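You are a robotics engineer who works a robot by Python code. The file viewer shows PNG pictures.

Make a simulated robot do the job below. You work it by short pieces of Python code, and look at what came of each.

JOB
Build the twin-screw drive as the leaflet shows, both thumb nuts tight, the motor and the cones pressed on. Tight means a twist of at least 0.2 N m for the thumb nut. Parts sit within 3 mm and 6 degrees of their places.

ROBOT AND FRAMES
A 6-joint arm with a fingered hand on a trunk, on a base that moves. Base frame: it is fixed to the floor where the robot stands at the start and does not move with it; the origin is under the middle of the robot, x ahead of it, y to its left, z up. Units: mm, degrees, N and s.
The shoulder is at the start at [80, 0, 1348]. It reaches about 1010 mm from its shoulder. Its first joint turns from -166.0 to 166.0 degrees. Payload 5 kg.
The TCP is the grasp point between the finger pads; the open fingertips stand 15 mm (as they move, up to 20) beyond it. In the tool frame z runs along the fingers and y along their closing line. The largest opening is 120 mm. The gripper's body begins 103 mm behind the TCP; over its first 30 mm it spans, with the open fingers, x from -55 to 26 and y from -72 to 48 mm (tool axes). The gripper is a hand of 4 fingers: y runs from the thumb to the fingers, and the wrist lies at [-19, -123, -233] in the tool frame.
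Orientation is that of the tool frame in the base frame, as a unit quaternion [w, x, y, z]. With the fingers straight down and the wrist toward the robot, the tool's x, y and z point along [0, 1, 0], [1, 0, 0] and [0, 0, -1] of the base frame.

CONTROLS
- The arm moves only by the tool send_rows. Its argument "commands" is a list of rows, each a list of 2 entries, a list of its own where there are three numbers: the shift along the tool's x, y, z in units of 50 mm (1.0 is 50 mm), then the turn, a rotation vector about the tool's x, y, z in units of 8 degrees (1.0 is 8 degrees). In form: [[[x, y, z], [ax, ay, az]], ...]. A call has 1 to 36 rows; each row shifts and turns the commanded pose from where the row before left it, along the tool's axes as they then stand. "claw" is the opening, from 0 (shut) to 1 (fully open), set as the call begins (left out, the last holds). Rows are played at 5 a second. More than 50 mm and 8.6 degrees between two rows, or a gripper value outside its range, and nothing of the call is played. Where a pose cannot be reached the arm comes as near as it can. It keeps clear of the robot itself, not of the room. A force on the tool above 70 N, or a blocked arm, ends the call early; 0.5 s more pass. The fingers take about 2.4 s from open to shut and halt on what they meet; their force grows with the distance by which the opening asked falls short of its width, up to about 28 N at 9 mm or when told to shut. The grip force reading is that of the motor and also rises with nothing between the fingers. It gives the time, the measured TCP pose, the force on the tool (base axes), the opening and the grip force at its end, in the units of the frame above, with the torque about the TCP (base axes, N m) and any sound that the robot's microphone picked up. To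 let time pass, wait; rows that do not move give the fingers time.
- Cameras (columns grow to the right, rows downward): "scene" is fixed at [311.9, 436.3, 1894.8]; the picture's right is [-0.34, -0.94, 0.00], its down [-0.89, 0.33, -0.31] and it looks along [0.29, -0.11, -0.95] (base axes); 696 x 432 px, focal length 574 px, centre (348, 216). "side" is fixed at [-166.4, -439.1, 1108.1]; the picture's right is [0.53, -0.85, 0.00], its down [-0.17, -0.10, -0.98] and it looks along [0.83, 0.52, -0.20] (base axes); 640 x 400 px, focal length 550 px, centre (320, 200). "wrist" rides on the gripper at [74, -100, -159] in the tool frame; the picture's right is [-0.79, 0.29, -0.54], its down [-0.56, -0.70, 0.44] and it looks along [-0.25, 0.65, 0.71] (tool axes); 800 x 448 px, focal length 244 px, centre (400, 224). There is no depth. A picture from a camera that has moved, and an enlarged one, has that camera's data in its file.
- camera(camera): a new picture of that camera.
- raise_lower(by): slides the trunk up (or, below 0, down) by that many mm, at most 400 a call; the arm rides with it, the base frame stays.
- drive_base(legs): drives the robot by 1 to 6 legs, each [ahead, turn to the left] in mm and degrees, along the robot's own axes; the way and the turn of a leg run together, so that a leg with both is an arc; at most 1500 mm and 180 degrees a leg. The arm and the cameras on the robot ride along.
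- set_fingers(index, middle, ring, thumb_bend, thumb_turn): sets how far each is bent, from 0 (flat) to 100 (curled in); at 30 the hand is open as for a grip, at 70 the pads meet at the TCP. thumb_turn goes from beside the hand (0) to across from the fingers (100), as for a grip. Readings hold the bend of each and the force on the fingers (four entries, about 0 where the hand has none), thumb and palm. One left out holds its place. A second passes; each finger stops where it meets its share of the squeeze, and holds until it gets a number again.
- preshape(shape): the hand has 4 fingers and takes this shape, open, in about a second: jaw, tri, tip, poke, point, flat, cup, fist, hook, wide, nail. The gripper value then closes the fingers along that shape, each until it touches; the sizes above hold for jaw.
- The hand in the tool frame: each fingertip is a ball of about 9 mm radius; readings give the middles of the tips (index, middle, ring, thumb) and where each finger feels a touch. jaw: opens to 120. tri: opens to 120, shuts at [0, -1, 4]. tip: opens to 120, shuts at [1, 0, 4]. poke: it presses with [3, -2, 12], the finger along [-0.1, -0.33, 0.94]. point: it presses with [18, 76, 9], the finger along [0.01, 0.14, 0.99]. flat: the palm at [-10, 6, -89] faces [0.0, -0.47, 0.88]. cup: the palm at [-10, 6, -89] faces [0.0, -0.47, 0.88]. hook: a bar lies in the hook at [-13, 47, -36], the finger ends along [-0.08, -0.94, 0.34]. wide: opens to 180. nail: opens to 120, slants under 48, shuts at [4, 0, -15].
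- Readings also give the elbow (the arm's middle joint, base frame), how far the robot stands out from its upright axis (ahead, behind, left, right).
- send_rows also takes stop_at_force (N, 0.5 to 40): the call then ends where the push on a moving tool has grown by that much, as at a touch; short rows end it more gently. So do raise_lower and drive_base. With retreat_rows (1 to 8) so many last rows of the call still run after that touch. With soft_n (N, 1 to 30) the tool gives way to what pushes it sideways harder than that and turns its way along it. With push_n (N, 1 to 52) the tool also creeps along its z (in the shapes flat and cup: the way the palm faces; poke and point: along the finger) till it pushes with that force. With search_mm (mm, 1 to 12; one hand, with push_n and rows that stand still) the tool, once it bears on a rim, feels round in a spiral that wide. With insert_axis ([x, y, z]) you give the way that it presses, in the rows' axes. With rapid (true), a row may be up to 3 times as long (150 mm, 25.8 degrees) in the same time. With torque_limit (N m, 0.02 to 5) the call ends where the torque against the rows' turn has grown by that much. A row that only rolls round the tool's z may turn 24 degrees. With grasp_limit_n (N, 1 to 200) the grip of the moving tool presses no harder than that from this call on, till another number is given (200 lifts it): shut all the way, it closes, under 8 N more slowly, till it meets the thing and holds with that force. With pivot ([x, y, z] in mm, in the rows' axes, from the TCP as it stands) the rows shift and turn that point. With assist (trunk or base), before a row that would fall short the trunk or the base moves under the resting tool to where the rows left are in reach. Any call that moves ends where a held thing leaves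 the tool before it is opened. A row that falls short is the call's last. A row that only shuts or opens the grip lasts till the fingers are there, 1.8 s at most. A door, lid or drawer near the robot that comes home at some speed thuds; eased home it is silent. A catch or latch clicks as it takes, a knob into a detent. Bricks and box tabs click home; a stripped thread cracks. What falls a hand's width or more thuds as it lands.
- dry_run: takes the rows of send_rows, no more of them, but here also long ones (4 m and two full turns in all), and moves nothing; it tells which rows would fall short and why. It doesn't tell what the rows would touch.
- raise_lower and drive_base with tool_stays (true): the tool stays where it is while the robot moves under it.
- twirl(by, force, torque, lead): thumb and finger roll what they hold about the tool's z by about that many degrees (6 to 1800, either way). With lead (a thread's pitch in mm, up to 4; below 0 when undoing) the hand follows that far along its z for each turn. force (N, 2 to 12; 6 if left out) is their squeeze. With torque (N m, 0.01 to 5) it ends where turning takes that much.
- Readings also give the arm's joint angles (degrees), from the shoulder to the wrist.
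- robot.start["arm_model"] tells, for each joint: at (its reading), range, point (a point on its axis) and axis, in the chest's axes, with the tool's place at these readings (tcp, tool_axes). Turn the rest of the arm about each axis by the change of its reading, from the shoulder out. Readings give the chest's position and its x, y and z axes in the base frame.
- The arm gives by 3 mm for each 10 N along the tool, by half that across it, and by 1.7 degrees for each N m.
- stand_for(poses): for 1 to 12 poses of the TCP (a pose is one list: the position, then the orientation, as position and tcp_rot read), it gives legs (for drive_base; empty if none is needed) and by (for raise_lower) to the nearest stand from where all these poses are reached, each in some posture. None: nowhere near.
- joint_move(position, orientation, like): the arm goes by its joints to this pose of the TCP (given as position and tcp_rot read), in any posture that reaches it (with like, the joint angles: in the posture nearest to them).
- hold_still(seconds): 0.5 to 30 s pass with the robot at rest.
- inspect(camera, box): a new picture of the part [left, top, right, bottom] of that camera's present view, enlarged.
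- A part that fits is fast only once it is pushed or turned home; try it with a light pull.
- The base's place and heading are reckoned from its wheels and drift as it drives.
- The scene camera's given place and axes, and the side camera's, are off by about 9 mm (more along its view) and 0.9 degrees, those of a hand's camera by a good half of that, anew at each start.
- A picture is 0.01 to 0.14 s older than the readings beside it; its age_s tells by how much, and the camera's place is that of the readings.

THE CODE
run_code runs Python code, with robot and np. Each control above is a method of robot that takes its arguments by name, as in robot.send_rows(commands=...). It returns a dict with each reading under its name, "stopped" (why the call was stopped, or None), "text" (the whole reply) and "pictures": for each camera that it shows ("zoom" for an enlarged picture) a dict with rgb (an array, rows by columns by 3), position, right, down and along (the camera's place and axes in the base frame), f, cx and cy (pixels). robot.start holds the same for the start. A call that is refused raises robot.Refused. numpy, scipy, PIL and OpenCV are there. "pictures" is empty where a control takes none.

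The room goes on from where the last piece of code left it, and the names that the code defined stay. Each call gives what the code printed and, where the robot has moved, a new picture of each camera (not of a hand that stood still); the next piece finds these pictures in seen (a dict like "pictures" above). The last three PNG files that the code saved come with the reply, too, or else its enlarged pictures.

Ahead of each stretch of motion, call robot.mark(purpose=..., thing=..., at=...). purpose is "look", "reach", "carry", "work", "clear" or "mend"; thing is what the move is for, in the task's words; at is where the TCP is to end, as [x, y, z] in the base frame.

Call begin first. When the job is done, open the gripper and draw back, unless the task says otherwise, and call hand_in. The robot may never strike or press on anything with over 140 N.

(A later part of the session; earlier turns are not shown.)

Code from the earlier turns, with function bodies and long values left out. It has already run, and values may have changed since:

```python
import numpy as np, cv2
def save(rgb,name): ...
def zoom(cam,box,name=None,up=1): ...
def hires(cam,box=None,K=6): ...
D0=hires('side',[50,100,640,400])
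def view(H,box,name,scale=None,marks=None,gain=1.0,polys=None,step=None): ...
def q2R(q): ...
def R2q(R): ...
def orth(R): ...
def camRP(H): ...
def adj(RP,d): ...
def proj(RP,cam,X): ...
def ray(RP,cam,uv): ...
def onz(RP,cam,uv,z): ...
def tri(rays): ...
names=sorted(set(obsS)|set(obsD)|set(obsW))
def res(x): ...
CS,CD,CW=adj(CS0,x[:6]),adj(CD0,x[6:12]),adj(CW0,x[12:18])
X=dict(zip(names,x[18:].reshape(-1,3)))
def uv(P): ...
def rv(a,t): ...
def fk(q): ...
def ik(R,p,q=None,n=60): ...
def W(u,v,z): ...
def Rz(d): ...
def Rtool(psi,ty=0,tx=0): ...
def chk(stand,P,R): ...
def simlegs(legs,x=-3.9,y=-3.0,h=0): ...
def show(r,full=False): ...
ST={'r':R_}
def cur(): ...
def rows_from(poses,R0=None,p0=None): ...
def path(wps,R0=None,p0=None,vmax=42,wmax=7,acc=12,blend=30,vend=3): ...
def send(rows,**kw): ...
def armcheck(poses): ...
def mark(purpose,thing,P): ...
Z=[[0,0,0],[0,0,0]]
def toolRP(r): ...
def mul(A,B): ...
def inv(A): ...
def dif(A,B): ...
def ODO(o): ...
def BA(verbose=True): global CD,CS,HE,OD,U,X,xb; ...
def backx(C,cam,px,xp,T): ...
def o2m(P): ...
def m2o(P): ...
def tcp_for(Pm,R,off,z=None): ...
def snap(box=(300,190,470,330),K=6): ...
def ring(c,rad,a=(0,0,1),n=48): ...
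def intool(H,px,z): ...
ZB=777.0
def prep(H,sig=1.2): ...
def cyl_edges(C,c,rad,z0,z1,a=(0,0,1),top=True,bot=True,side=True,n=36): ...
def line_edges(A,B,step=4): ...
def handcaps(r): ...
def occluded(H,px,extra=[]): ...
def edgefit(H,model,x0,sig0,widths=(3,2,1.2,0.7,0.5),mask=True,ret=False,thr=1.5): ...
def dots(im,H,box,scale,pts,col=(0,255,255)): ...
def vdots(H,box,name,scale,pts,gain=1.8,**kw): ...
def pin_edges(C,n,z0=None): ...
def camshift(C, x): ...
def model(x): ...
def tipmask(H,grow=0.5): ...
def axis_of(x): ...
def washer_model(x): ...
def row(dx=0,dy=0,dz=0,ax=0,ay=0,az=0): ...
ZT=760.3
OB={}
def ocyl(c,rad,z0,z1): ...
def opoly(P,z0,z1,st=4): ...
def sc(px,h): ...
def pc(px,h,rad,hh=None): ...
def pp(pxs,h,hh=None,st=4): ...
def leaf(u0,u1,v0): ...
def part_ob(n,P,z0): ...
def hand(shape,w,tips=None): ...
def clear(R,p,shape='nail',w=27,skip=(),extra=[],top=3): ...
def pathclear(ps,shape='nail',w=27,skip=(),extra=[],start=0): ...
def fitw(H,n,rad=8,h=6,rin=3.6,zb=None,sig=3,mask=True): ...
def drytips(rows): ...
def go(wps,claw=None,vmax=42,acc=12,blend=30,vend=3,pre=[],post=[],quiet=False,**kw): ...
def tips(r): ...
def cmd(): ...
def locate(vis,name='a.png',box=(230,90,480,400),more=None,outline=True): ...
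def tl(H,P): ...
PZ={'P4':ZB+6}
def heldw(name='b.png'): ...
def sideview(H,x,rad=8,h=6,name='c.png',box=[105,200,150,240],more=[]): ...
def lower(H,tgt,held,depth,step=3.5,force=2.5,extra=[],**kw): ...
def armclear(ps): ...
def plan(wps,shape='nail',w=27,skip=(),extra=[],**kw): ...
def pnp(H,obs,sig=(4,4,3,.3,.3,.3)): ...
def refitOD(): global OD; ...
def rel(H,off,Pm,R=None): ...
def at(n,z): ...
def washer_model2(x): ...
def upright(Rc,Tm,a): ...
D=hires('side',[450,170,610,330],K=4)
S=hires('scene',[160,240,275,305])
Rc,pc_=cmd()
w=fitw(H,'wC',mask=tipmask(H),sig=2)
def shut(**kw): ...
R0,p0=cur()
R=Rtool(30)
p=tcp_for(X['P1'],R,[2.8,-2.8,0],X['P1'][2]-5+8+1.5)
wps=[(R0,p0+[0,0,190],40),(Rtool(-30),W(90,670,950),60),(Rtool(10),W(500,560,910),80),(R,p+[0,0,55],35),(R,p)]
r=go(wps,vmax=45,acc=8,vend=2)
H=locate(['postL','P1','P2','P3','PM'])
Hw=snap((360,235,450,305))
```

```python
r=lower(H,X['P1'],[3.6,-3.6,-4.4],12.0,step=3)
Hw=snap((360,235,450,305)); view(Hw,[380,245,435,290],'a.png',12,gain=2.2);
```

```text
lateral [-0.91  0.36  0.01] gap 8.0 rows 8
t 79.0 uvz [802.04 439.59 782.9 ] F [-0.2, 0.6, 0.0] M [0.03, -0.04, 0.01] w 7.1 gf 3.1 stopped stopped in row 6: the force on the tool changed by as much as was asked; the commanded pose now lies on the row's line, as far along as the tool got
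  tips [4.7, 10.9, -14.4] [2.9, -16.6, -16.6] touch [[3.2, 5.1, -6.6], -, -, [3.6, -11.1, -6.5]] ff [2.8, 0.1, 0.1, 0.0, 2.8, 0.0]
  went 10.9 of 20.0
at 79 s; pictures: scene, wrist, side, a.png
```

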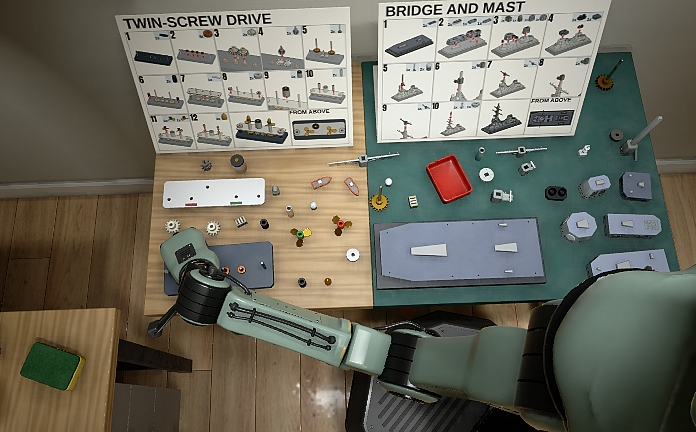

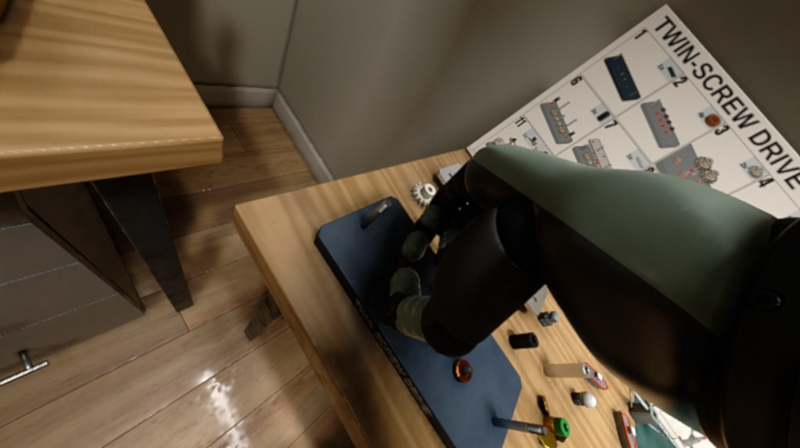

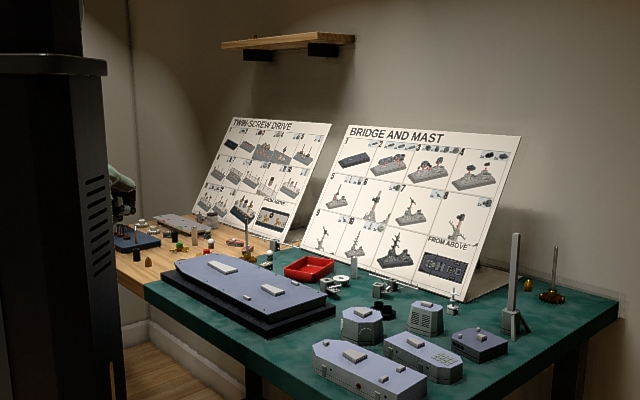

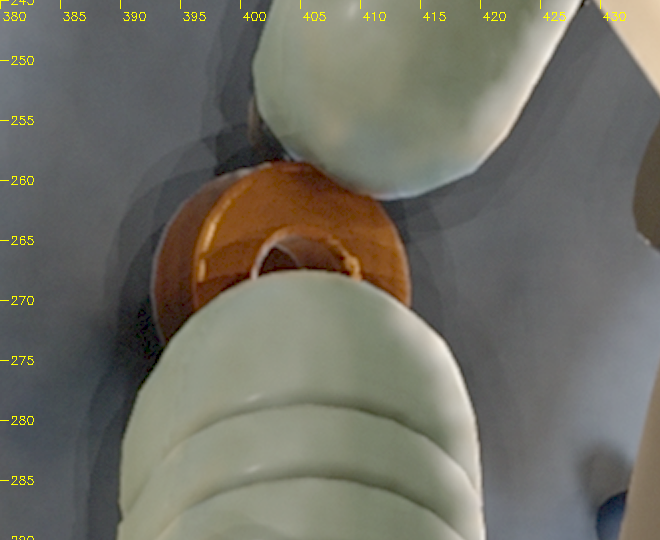

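```python
H=locate(['postL','P2','P3','PM'],name=None); print('pin in tool',tl(H,X['P1']))
xw=edgefit(Hw,washer_model2,[3.6,-3.6,-4.5,0,0],np.array([2,2,0.15,5,3]),widths=(2,1.2,.7,.5),mask=tipmask(Hw)); vdots(Hw,[385,250,425,285],'b.png',20,Hw['all'],gain=2.6,polys=[proj(H['C2'],'wrist',ring(X['P1'],2.1))])
```

```text
fit n=118/276 med 0.10 px x [ 1.05  0.93 -0.4  -0.58 -0.55  0.32] sd [0.14 0.03 0.19 0.07 0.08 0.06]
  true-cmd [-0.   -0.62  0.52 -0.32 -0.67 -0.39]
pin in tool [ 4.1  -2.75 -7.28]
  fit n=49/126 med 0.08 px x [ 4.03 -3.91 -4.52 -5.19 -3.67] sd [0.11 0.16 0.15 0.7  1.24]
at 79 s; pictures: scene, wrist, side, b.png
```

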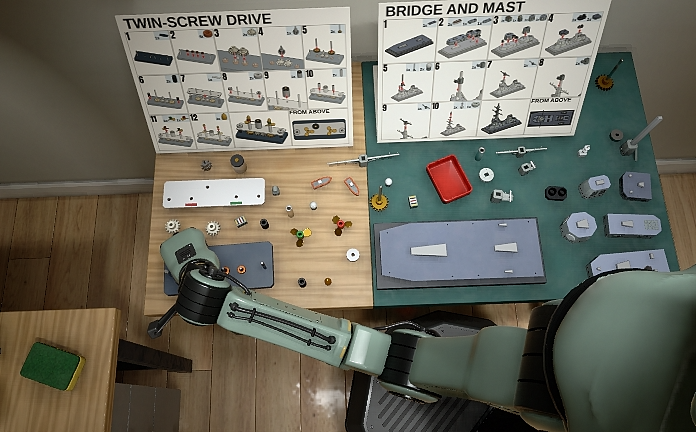

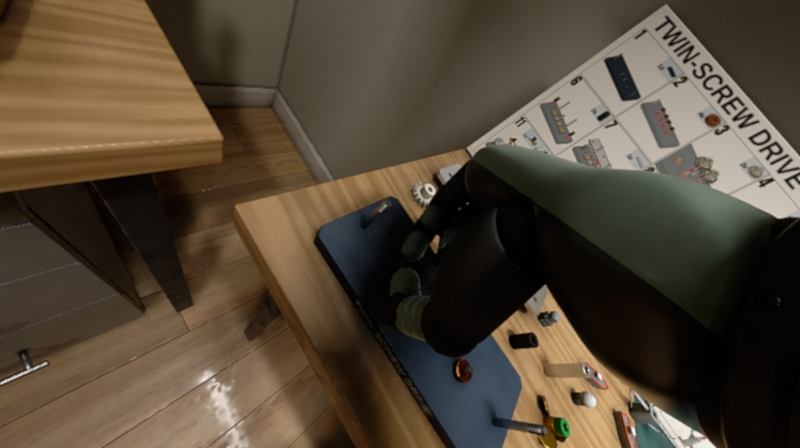

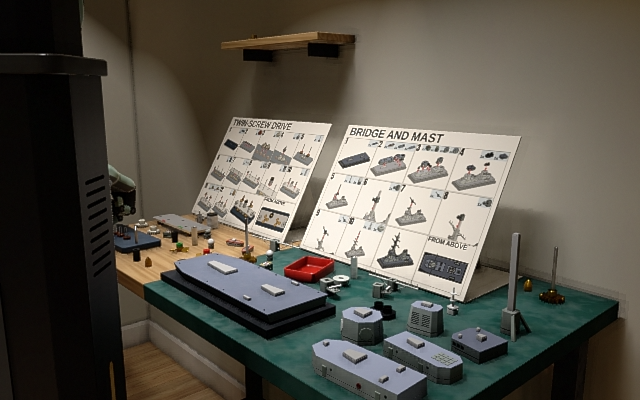

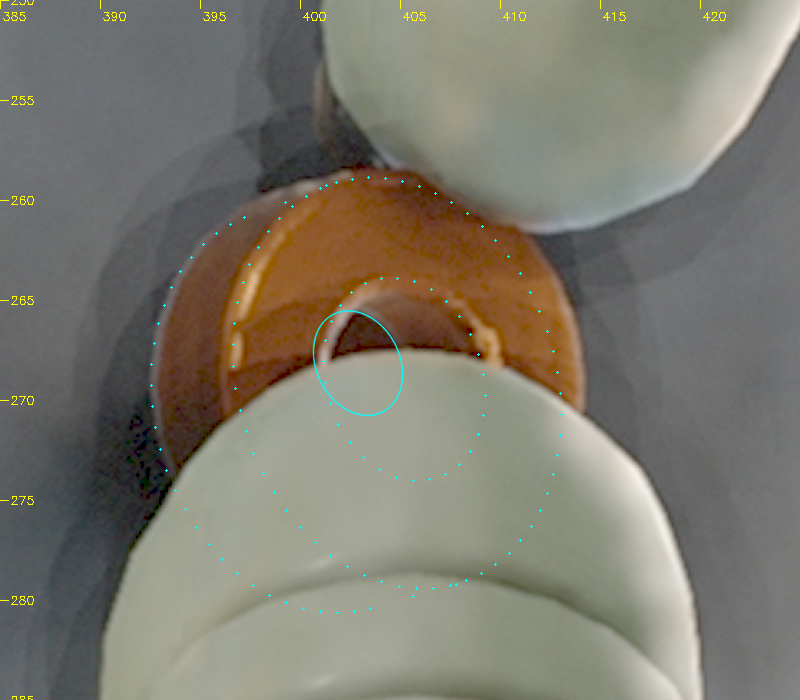

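```python
r=send([row(0.3,0.5,1.5)]+[row(dz=2.6)]*3,stop_at_force=3.5); show(r); tips(r)
Hw=snap((360,235,450,305)); view(Hw,[380,245,435,290],'a.png',12,gain=2.2);
```

```text
t 80.4 uvz [803.18 440.91 778.9 ] F [0.8, -0.2, -0.4] M [-0.02, 0.03, -0.05] w 7.5 gf 4.9 stopped stopped in row 4: the force on the tool changed by as much as was asked; the commanded pose now lies on the row's line, as far along as the tool got
  tips [5.4, 10.6, -15.0] [2.9, -16.6, -16.6] touch [[2.8, 4.8, -7.4], -, -, [3.6, -10.1, -7.1]] ff [3.9, 0.0, 0.1, 0.0, 3.5, 0.0]
at 80 s; pictures: scene, wrist, side, a.png
```

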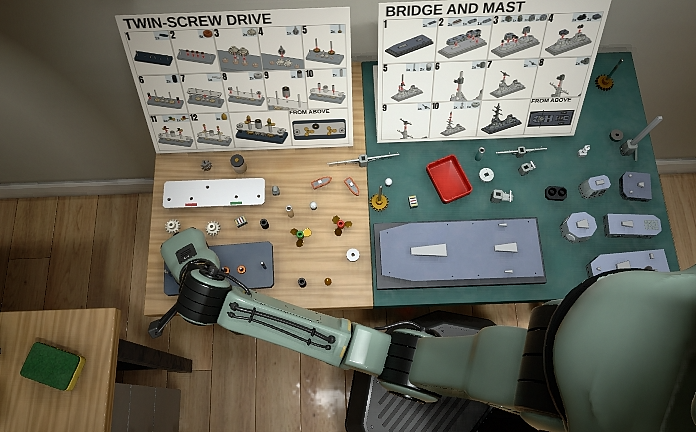

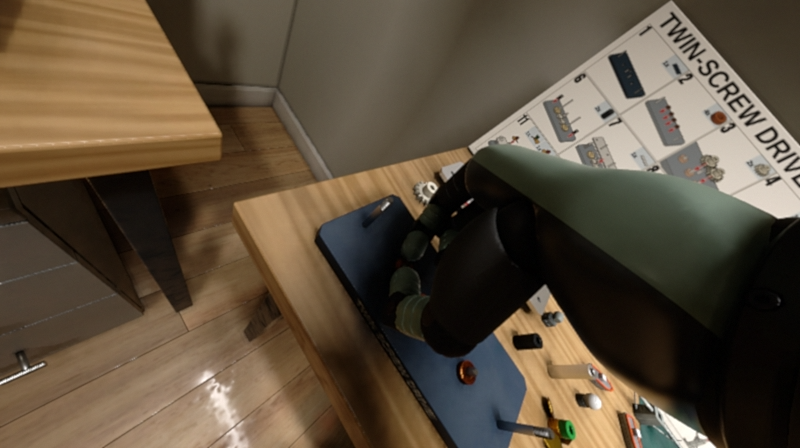

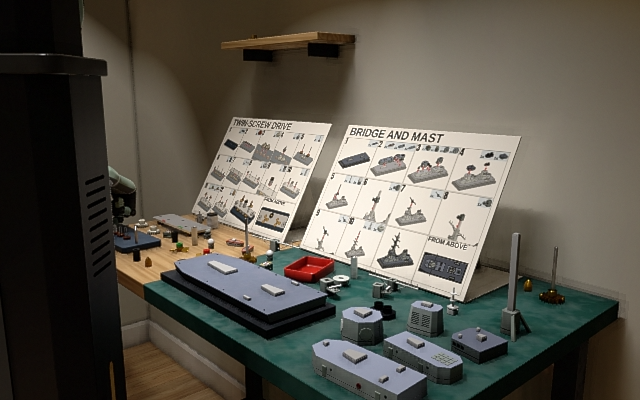

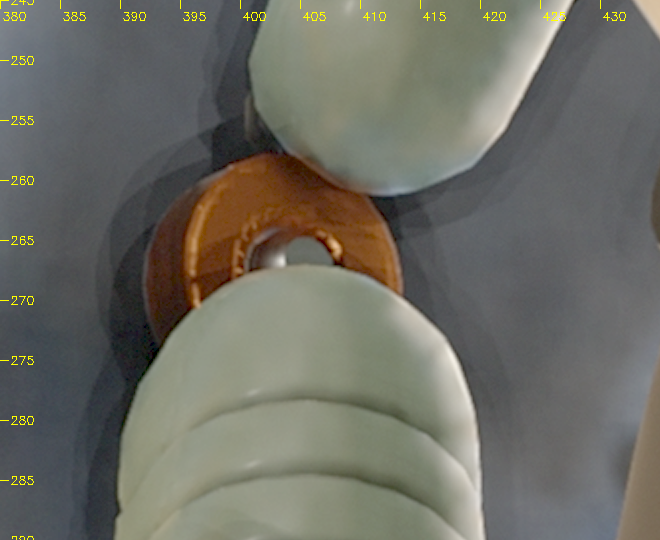

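```python
OB['wC']=part_ob('wC',X['P1'],ZB); PZ['P1']=ZB+6
R0,p0=cur()
mark('clear','washer',p0+[0,0,40])
r=send([Z],claw=25/120); show(r)
R=Rtool(35); p=tcp_for(X['g1'],R,[1,0,0],ZT+18+4)
mark('reach','white gear',p)
wps=[(R0,p0+[0,0,65],25),(Rtool(33),W(835,490,855))]
plan(wps,skip=['base','wC','P1'],vmax=36)
print(clear(*wps[-1],shape='tip',w=120))
r=go(wps,vmax=36)
r=robot.preshape(shape='tip'); ST['r']=r; show(r); print(r['fingertips'])
for psi in (0,15,35,50): print(psi,clear(Rtool(psi),tcp_for(X['g1'],Rtool(psi),[1,0,0],ZT+22),'tip',27,skip=['g1']))
```

```text
t 81.5 uvz [803.41 440.63 779.1 ] F [0.4, -1.4, -0.3] M [0.02, -0.01, 0.0] w 24.7 gf 0.0 stopped None
plan 7 {'margin': np.float64(29.3), 'elbow_z': 958, 'err': np.float64(0.0), 'q': array([-19.,  20.,  94., -20., -83.,  30.])} 
  [(15.4, 'P2', 0, [803.0, 441.0, 790.0]), (19.8, 'wD', 0, [803.0, 441.0, 790.0]), (28.5, 'postL', 3, [803.0, 441.0, 790.0]), (32.9, 'PM', 6, [803.0, 441.0, 790.0])] 
  arm (244.7, 'shA', [835.0, 490.0, 855.0])
[(46.2, 'P2', 0), (51.1, 'postL', 0), (52.2, 'P1', 0)]
t 83.4 uvz [834.94 490.79 855.5 ] F [-0.4, -0.3, 0.4] M [-0.02, -0.01, -0.02] w 25.3 gf 0.1 stopped None
  rows 7 err [ 0.74 -0.29  0.5 ] [-0.02  0.16  0.08] {'margin': np.float64(29.3), 'elbow_z': 958, 'err': np.float64(0.0), 'q': array([-19.,  20.,  94., -20., -83.,  30.])}
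t 84.3 uvz [834.97 490.89 855.2 ] F [0.4, 0.2, 0.4] M [0.04, 0.04, -0.04] w 119.6 gf 0.0 stopped None
[[-0.9, 68.2, 3.3], [-11.0, -4.0, -56.1], [-32.3, -9.2, -66.3], [1.8, -68.1, 3.6]]
0 [(2.3, 'plate', 3), (14.7, 'base', 0), (44.6, 'postL', 2)]
15 [(3.1, 'plate', 3), (15.5, 'base', 0), (45.5, 'postL', 2)]
35 [(6.5, 'plate', 3), (19.1, 'base', 0), (43.4, 'g2', 0)]
50 [(11.6, 'plate', 3), (23.7, 'base', 0), (38.2, 'g2', 0)]
at 84 s; pictures: scene, wrist, side
```

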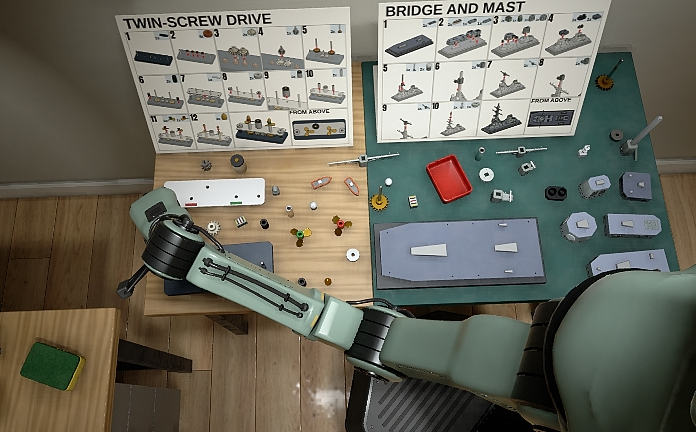

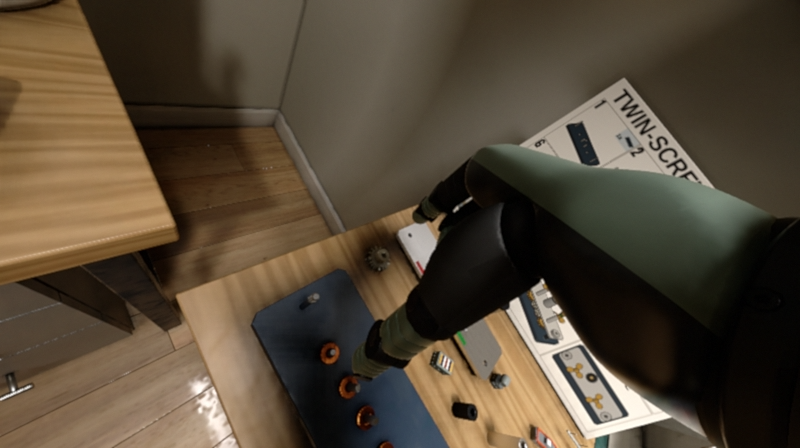

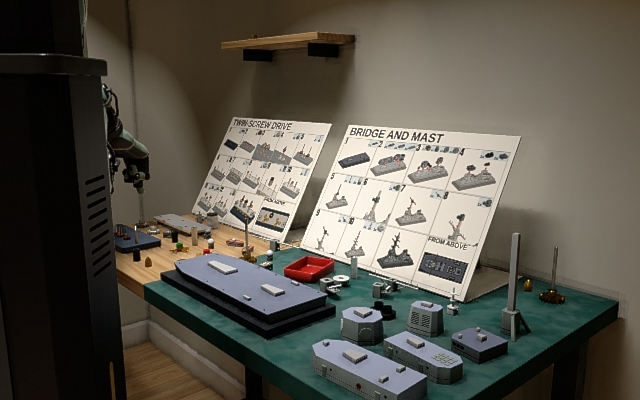

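```python
def zside(n,row_,front=0):
    """height above the table of a point on the part's axis (front: radius toward the side camera) seen in this picture row"""
    P=X[n].copy(); v=CD[1]-P; v[2]=0; v/=np.linalg.norm(v); zs=np.arange(ZT-3,ZT+100,0.05); Q=np.c_[np.full(len(zs),P[0]+v[0]*front),np.full(len(zs),P[1]+v[1]*front),zs]
    return round(float(zs[np.abs(proj(CD,'side',Q)[:,1]-row_).argmin()]-ZT),1)
def rings(n,L): return [proj(CD,'side',ring([X[n][0],X[n][1],ZT+z],q)) for q,z in L]
view(D0,[143,222,165,238],'a.png',45,gain=1.2,polys=rings('g2',[(8,18.5),(8,8.5),(16,0),(11.5,8.5)]))
view(D0,[190,206,222,232],'b.png',32,gain=1.5,polys=rings('pinion',[(6,25),(6,14.5),(2,36),(7.5,0),(12,6)])+rings('motor',[(14,0),(14,40)]))
view(D0,[535,283,570,308],'c.png',30,gain=2.2,polys=rings('shB',[(8,18.5),(8,8.5),(20,0)]))
print({n:round(X[n][2]-ZT,1) for n in names if n[0] not in 'dH'})
```

```text
{'P1': np.float64(29.0), 'P2': np.float64(38.9), 'P3': np.float64(39.0), 'P4': np.float64(29.0), 'PM': np.float64(28.1), 'coneA': np.float64(20.0), 'coneB': np.float64(20.0), 'g1': np.float64(18.6), 'g2': np.float64(18.5), 'green': np.float64(18.1), 'mast': np.float64(148.1), 'motor': np.float64(41.4), 'nutA': np.float64(14.0), 'nutB': np.float64(14.1), 'pinion': np.float64(36.1), 'postL': np.float64(56.8), 'postR': np.float64(56.9), 'red': np.float64(18.1), 'shA': np.float64(92.9), 'shB': np.float64(92.9), 'slA': np.float64(42.1), 'slB': np.float64(42.1), 'spA': np.float64(25.0), 'spB': np.float64(25.0), 'tc': np.float64(-0.4), 'wA': np.float64(6.2), 'wB': np.float64(6.1), 'wC': np.float64(6.1), 'wD': np.float64(6.1)}
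at 84 s; pictures: a.png, b.png, c.png
```

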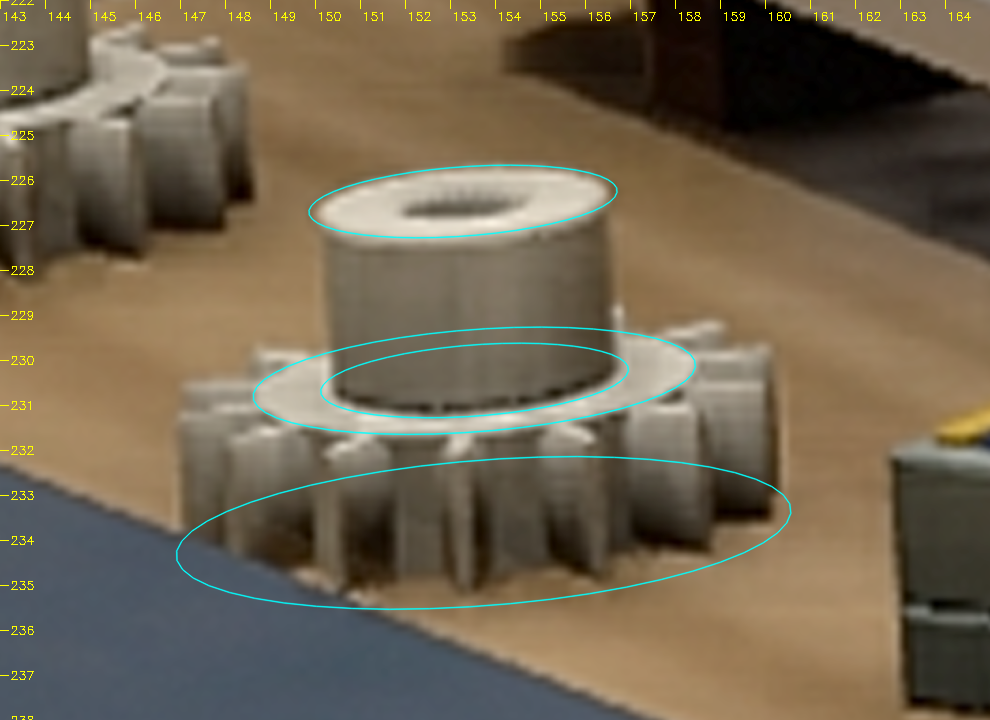

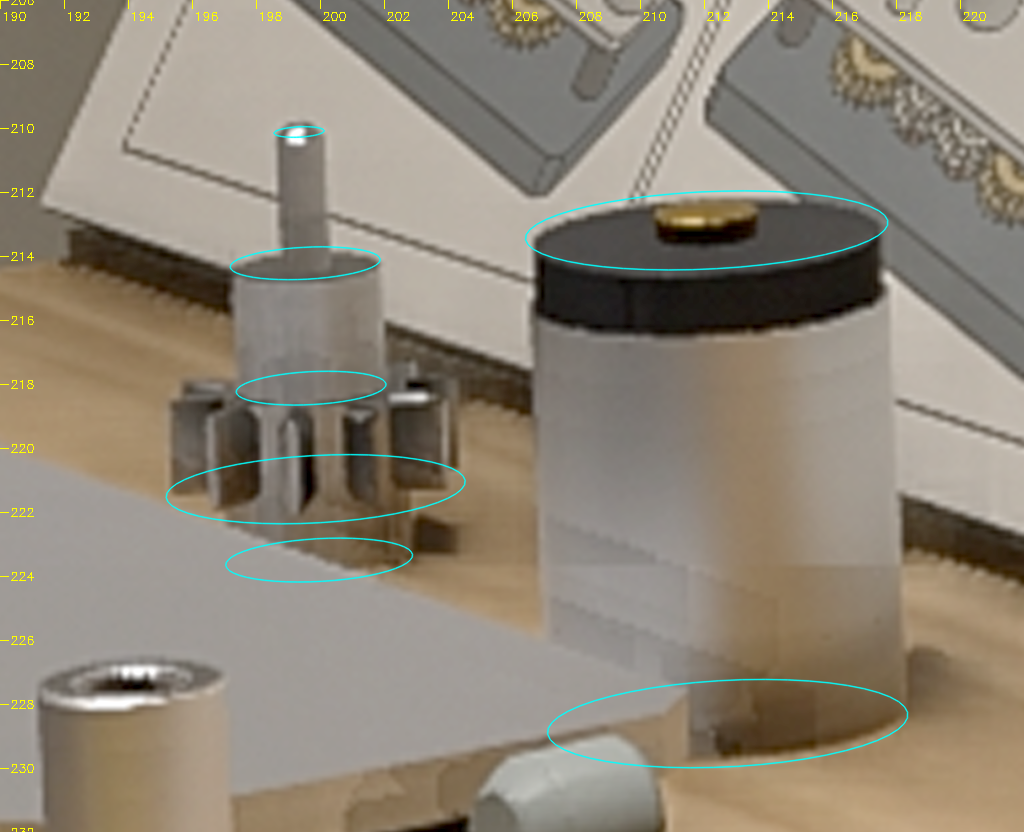

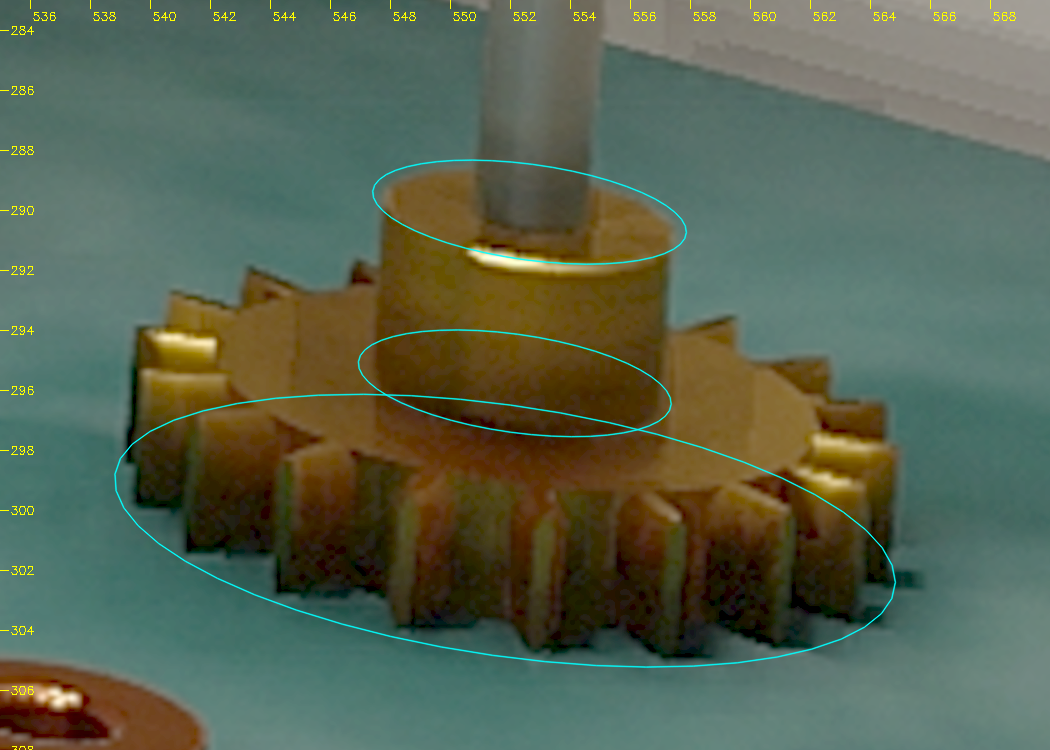

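```python
R=Rtool(45); p=tcp_for(X['g1'],R,[1,0,0],ZT+22+17)
wps=[(R,p+[0,0,30],25),(R,p)]
plan(wps,'tip',w=60,skip=['g1'],vmax=14)
r=go(wps,vmax=13,acc=7,vend=2,claw=27/120); print(r['fingertips'])
H=snap((335,235,460,305))
def fitg(H,n,mask=True):
    def model(x):
        c=[X[n][0]+x[0],X[n][1]+x[1],X[n][2]-18]; return H['C'],cyl_edges(H['C'],c,7.5,8,17.8,top='far',n=60)+cyl_edges(H['C'],c,7.3,18,18,bot=False,side=False,n=40)+cyl_edges(H['C'],c,3.5,18,18,bot=False,side=False,n=30)
    x=edgefit(H,model,[0,0],np.array([3,3]),mask=mask,widths=(3,2,1.2,.7,.5)); T=mul(OD,H['T']); return T[0].T@(X[n]+[x[0],x[1],0]-T[1])
w=fitg(H,'g1',tipmask(H)); print(w); vdots(H,[350,235,450,305],'a.png',10,H['all'],gain=1.4,marks=[proj(HE,'wrist',t) for t in r['fingertips']])
```

```text
plan 8 {'margin': np.float64(33.8), 'elbow_z': 982, 'err': np.float64(0.0), 'q': array([-13.,  24.,  80., -10., -68.,  16.])} 
  [(13.6, 'plate', 3, [858.0, 538.0, 799.0]), (18.6, 'base', 0, [858.0, 538.0, 799.0]), (38.8, 'g2', 0, [858.0, 538.0, 799.0]), (44.1, 'postL', 0, [839.0, 499.0, 851.0])] 
  arm (209.7, 'shA', [858.0, 538.0, 799.0])
t 86.6 uvz [857.39 538.04 798.7 ] F [0.2, 0.1, 0.6] M [-0.02, -0.02, 0.0] w 27.2 gf 0.0 stopped None
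  rows 9 err [-0.39 -0.05 -0.6 ] [-0.1   0.06 -0.03] {'margin': np.float64(33.0), 'elbow_z': 981, 'err': np.float64(0.0), 'q': array([-13.,  24.,  80., -10., -68.,  16.])}
[[0.8, 19.8, 3.5], [-10.6, -3.5, -57.6], [-32.5, -7.8, -67.1], [-1.0, -20.9, 3.3]]
  fit n=112/142 med 0.09 px x [ 1.09 -0.63] sd [0.04 0.03]
[-0.7   1.28 19.6 ]
at 87 s; pictures: scene, wrist, side, a.png
```

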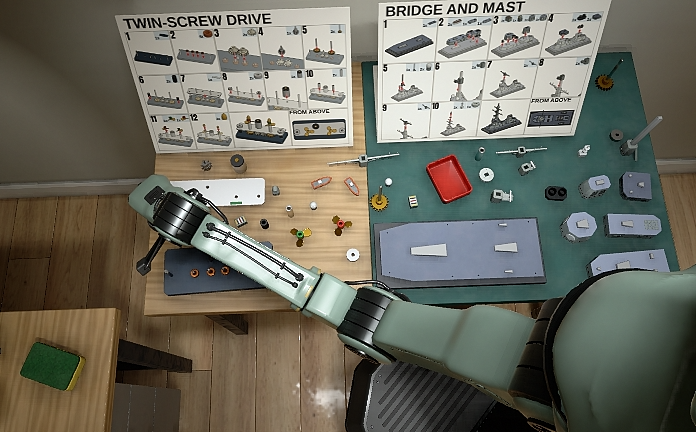

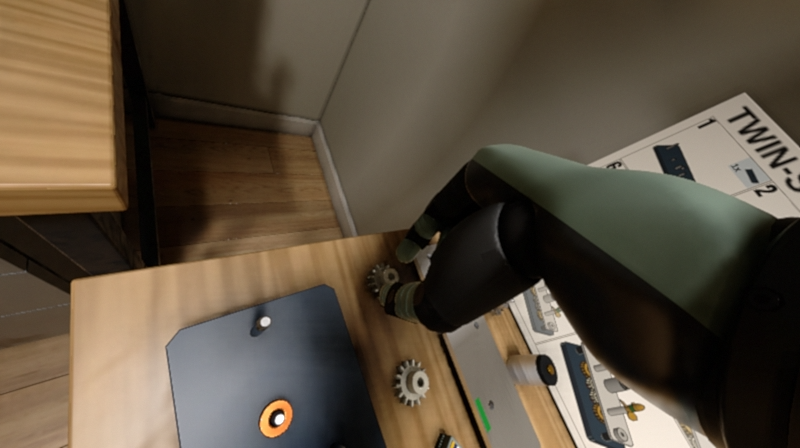

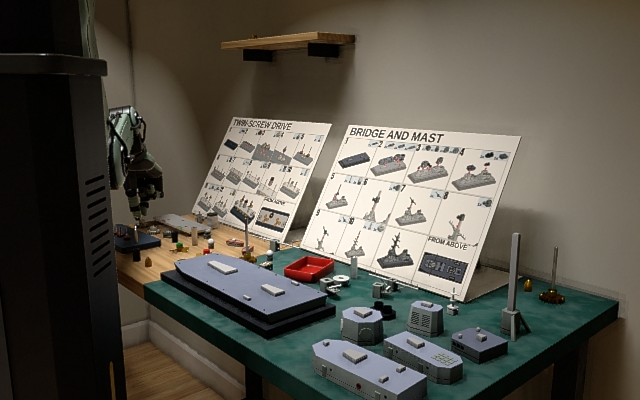

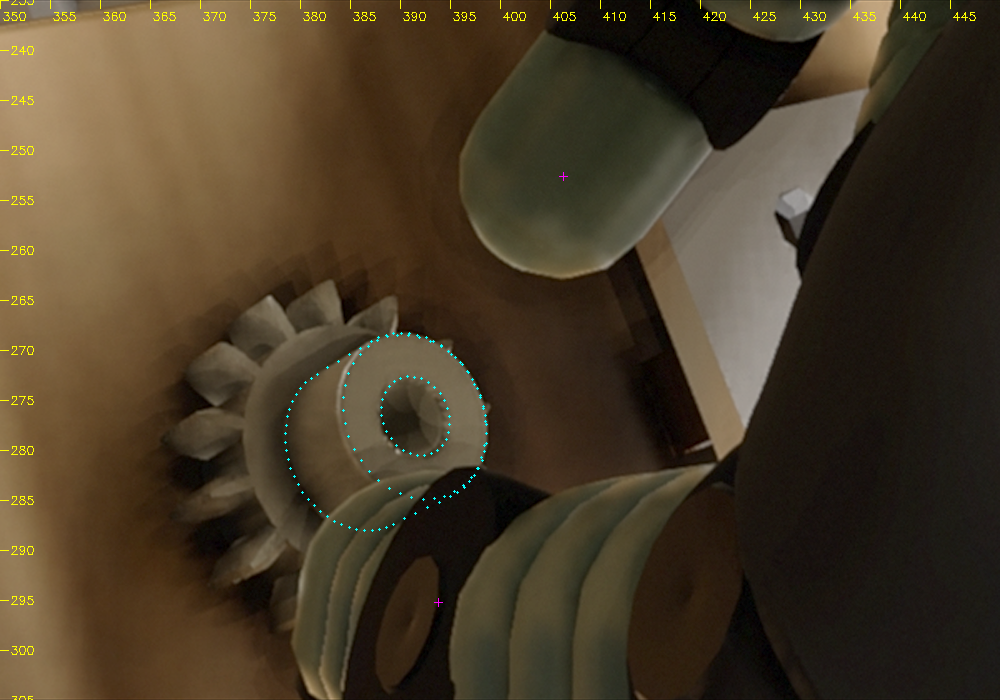

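```python
def tipmask(H,grow=0.5):
    t=np.array(H['r']['fingertips'])
    caps=[(t[3],t[3]+[0,-22,-8],10.2),(t[0],t[0]+[0,17,-9],9.4)] if H['r']['shape']=='nail' else [(t[3],t[3]+[0,-12,-18],10.5),(t[3]+[-8,-12,-18],t[3]+[6,-12,-18],9.5),(t[3]+[0,-12,-18],np.array([2,-42,-58.]),11),(t[0],t[0]+[0,10,-16],9.4)]
    def f(u):
        ok=np.ones(len(u),bool)
        for A,B,rad in caps:
            for s in np.linspace(0,1,8):
                P=A*(1-s)+B*s; ok&=np.linalg.norm(u-proj(HE,'wrist',P),axis=1)>rad*243.5/np.linalg.norm(P-HE[1])+grow
        return ok
    return f
def gear_edges(C,P,zt=None):
    c=[P[0],P[1],(P[2] if zt is None else zt)-18]; return cyl_edges(C,c,7.5,8,17.8,top='far',n=40)+cyl_edges(C,c,3.5,18,18,bot=False,side=False,n=24)
H=locate(['postL','P1'],box=(150,230,450,448),more=lambda C:gear_edges(C,X['g1'])+gear_edges(C,X['g2']),name=None); w=tl(H,X['g1']); print(w)
p=rel(H,[0.3,-0.4,3.2],X['g1'],R)
r=go([(R,p+[0,0,11],6),(R,p)],vmax=8,acc=6,vend=2)
r=shut(grasp_limit_n=8)
H=snap((345,235,460,305)); w=fitg(H,'g1',tipmask(H)); print(w); vdots(H,[360,235,440,305],'a.png',11,H['all'],gain=1.4,marks=[proj(HE,'wrist',t) for t in r['fingertips']])
D=hires('side',[120,195,165,235]); view(D,[120,200,165,235],'b.png',20,gain=1.8);
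```

```text
fit n=253/356 med 0.09 px x [ 0.07  0.72 -1.33 -0.31  0.56  0.1 ] sd [0.03 0.02 0.07 0.04 0.06 0.01]
  true-cmd [ 0.68  0.22  1.77  0.74 -0.05 -0.07]
[-0.23  0.41 18.34]
t 87.6 uvz [858.94 539.97 783.6 ] F [-0.3, 0.2, -0.4] M [-0.01, -0.01, 0.01] w 28.2 gf 0.0 stopped None
  rows 4 err [ 1.72  0.72 -0.27] [-0.14  0.22 -0.03] {'margin': np.float64(47.9), 'elbow_z': 990, 'err': np.float64(0.0), 'q': array([-13.,  23.,  78., -10., -65.,  16.])}
t 88.9 uvz [859.03 539.94 783.9 ] F [-0.6, 0.1, 0.9] M [0.0, -0.04, 0.01] w 12.4 gf 7.9 stopped None
  tips [2.2, 15.3, 5.1] [0.3, -13.4, 2.7] touch [[2.9, 7.6, 5.7], -, -, [-1.1, -5.8, 5.6]] ff [4.6, 0.1, 0.1, 0.1, 4.3, 0.0]
  fit n=58/142 med 0.11 px x [ 0.92 -0.68] sd [0.05 0.05]
[-0.27  0.1   4.43]
at 89 s; pictures: scene, wrist, side, a.png, b.png
```

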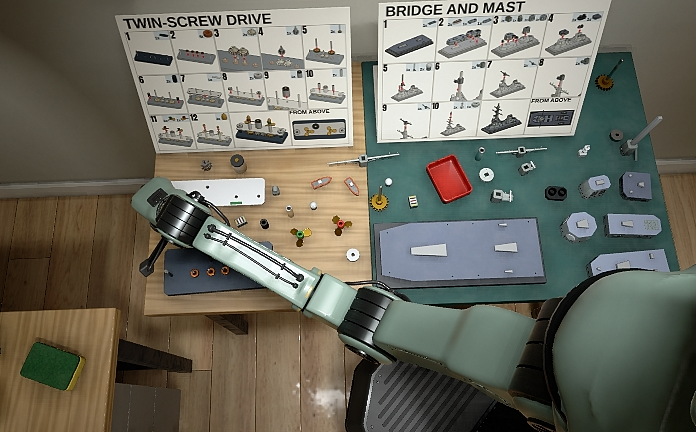

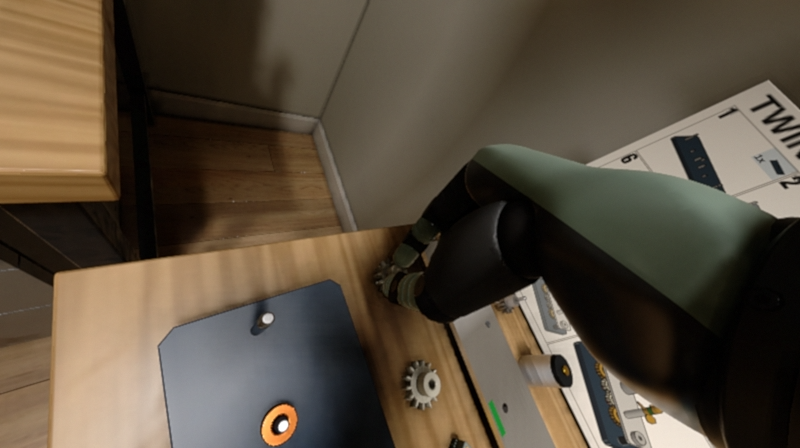

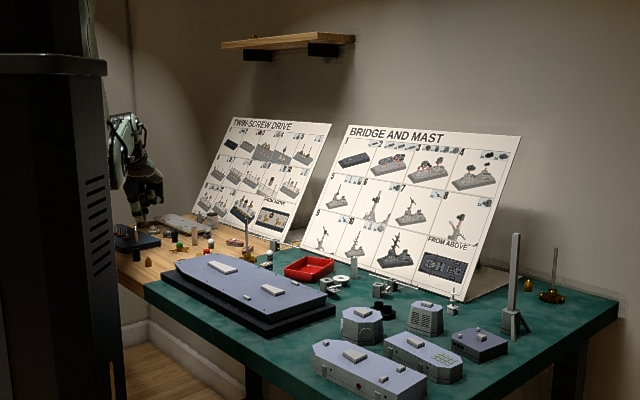

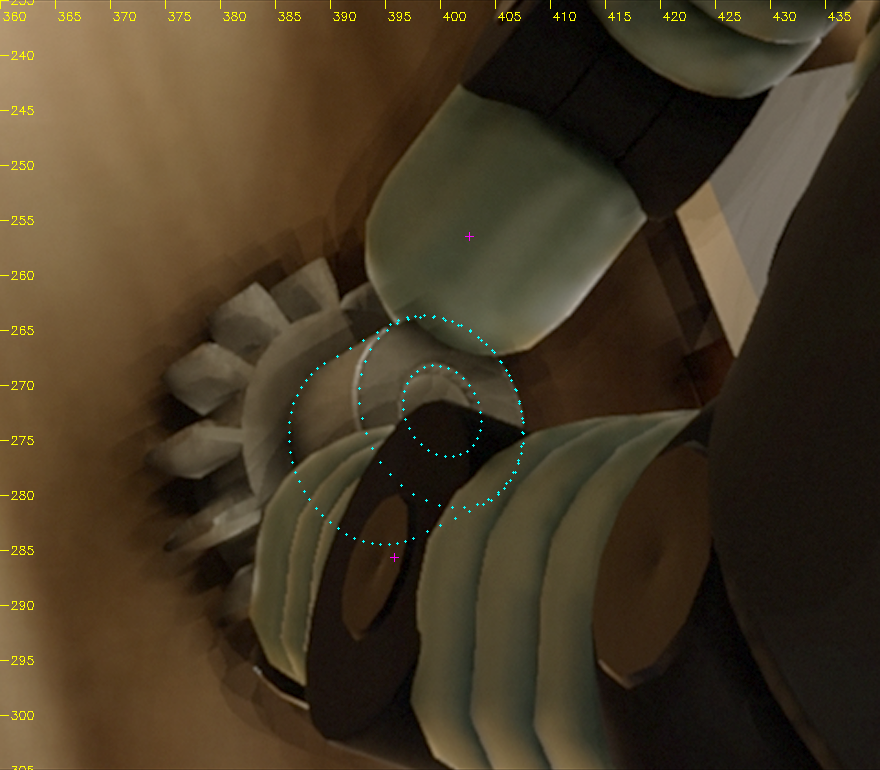

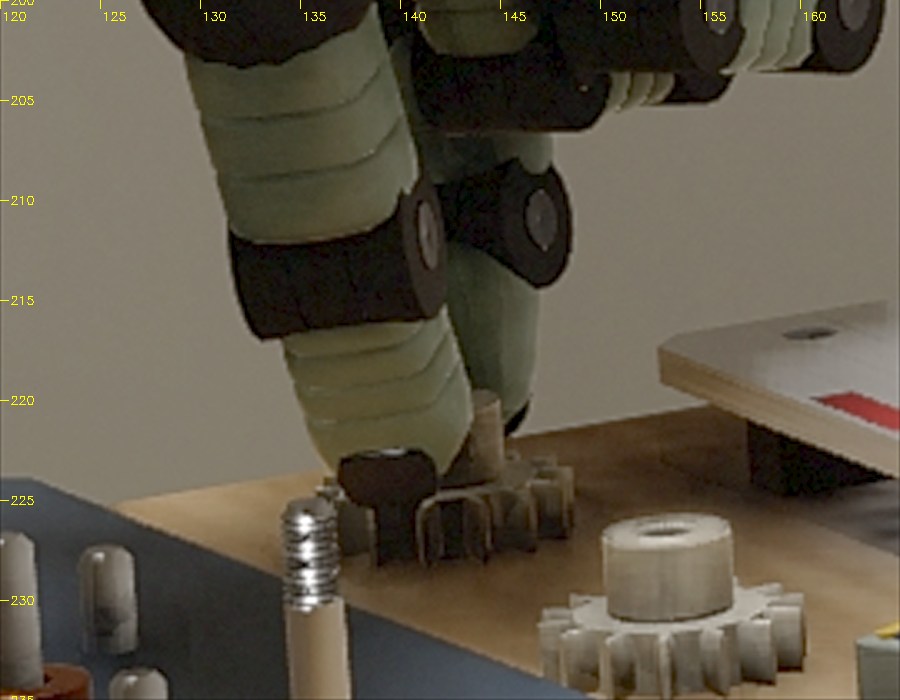

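```python
del OB['g1']
gext=[([0,0,17],[0,0,17.1],16)]
R0,p0=cur(); R=Rtool(20); p=tcp_for(X['P2'],R,[0,0.3,0],X['P2'][2]+21.3+8+1.3)
wps=[(R0,p0+[0,0,62],25),(R,p+[0,0,18],18),(R,p)]
ps=plan(wps,'tip',w=12,skip=['P2'],extra=gext,vmax=28,acc=8,vend=2)
mark('carry','white gear',p-[0,0,24])
r=go(wps,vmax=28,acc=8,vend=2); tips(r)
H=locate(['postL','P1','P2','PM']); print('pin in tool',tl(H,X['P2']))
def gear_model(x,rt=11.5):
    a=axis_of(x); return HE,cyl_edges(HE,x[:3],7.5,8,17.8,a,top='far',n=60)+cyl_edges(HE,x[:3],7.3,18,18,a,bot=False,side=False,n=40)+cyl_edges(HE,x[:3],3.6,18,18,a,bot=False,side=False,n=30)+cyl_edges(HE,x[:3],rt,8,8,a,top=False,side=False,n=60)
Hw=snap((350,240,440,310)); xg=edgefit(Hw,gear_model,[0,0.3,21.3,0,0],np.array([2,2,0.3,4,3]),widths=(2,1.2,.7,.5),mask=tipmask(Hw)); vdots(Hw,[365,250,425,300],'b.png',16,Hw['all'],gain=1.4)
def siderings(H,x,L,box=[105,200,140,240],name='c.png',scale=18):
    D=hires('side',box); T=H['Tm']; a=axis_of(x)
    view(D,box,name,scale,gain=2.0,polys=[proj(CD,'side',ring(T[1]+T[0]@(np.array(x[:3])+a*z),q,T[0]@a)) for q,z in L]); return D
D=siderings(H,xg,[(16,0.5),(16,7.5),(7.5,18)])
```

```text
plan 12 {'margin': np.float64(23.6), 'elbow_z': 957, 'err': np.float64(0.0), 'q': array([-26.,  11., 103., -29., -90.,  46.])} 
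  [(12.5, 'P3', 19, [773.0, 437.0, 830.0]), (13.7, 'wD', 19, [773.0, 437.0, 830.0]), (15.9, 'plate', 3, [859.0, 540.0, 791.0]), (16.2, 'PM', 19, [773.0, 437.0, 830.0])] 
  arm (208.5, 'shA', [859.0, 540.0, 791.0])
t 90.0 uvz [858.56 538.1  804.3 ] F [-0.1, 0.1, 0.3] M [0.02, -0.01, 0.01] w 0.9 gf 0.0 stopped stopped in row 4: the held thing left the tool; the commanded pose is now the measured one
  rows 12 err [122.12  51.31 -25.51] [-0.09  0.24 24.97] {'margin': np.float64(23.6), 'elbow_z': 957, 'err': np.float64(0.0), 'q': array([-26.,  11., 103., -29., -90.,  46.])}
  tips [2.4, 10.3, 4.4] [-0.5, -8.7, 3.0] touch None ff [0.1, 0.0, 0.0, 0.0, 0.0, 0.0]
  fit n=96/262 med 0.02 px x [ 0.45  0.64 -0.63  0.1  -0.09  0.34] sd [0.06 0.15 0.22 0.05 0.06 0.08]
  true-cmd [ 1.03  0.87 -0.39 -0.    0.08 -0.39]
pin in tool [  11.69 -131.93    4.05]
  fit n=24/172 med 0.18 px x [-0.65  0.94 21.28 -0.05 -1.82] sd [0.51 0.87 0.3  2.35 3.5 ]
at 90 s; pictures: scene, wrist, side, a.png, b.png, c.png
```

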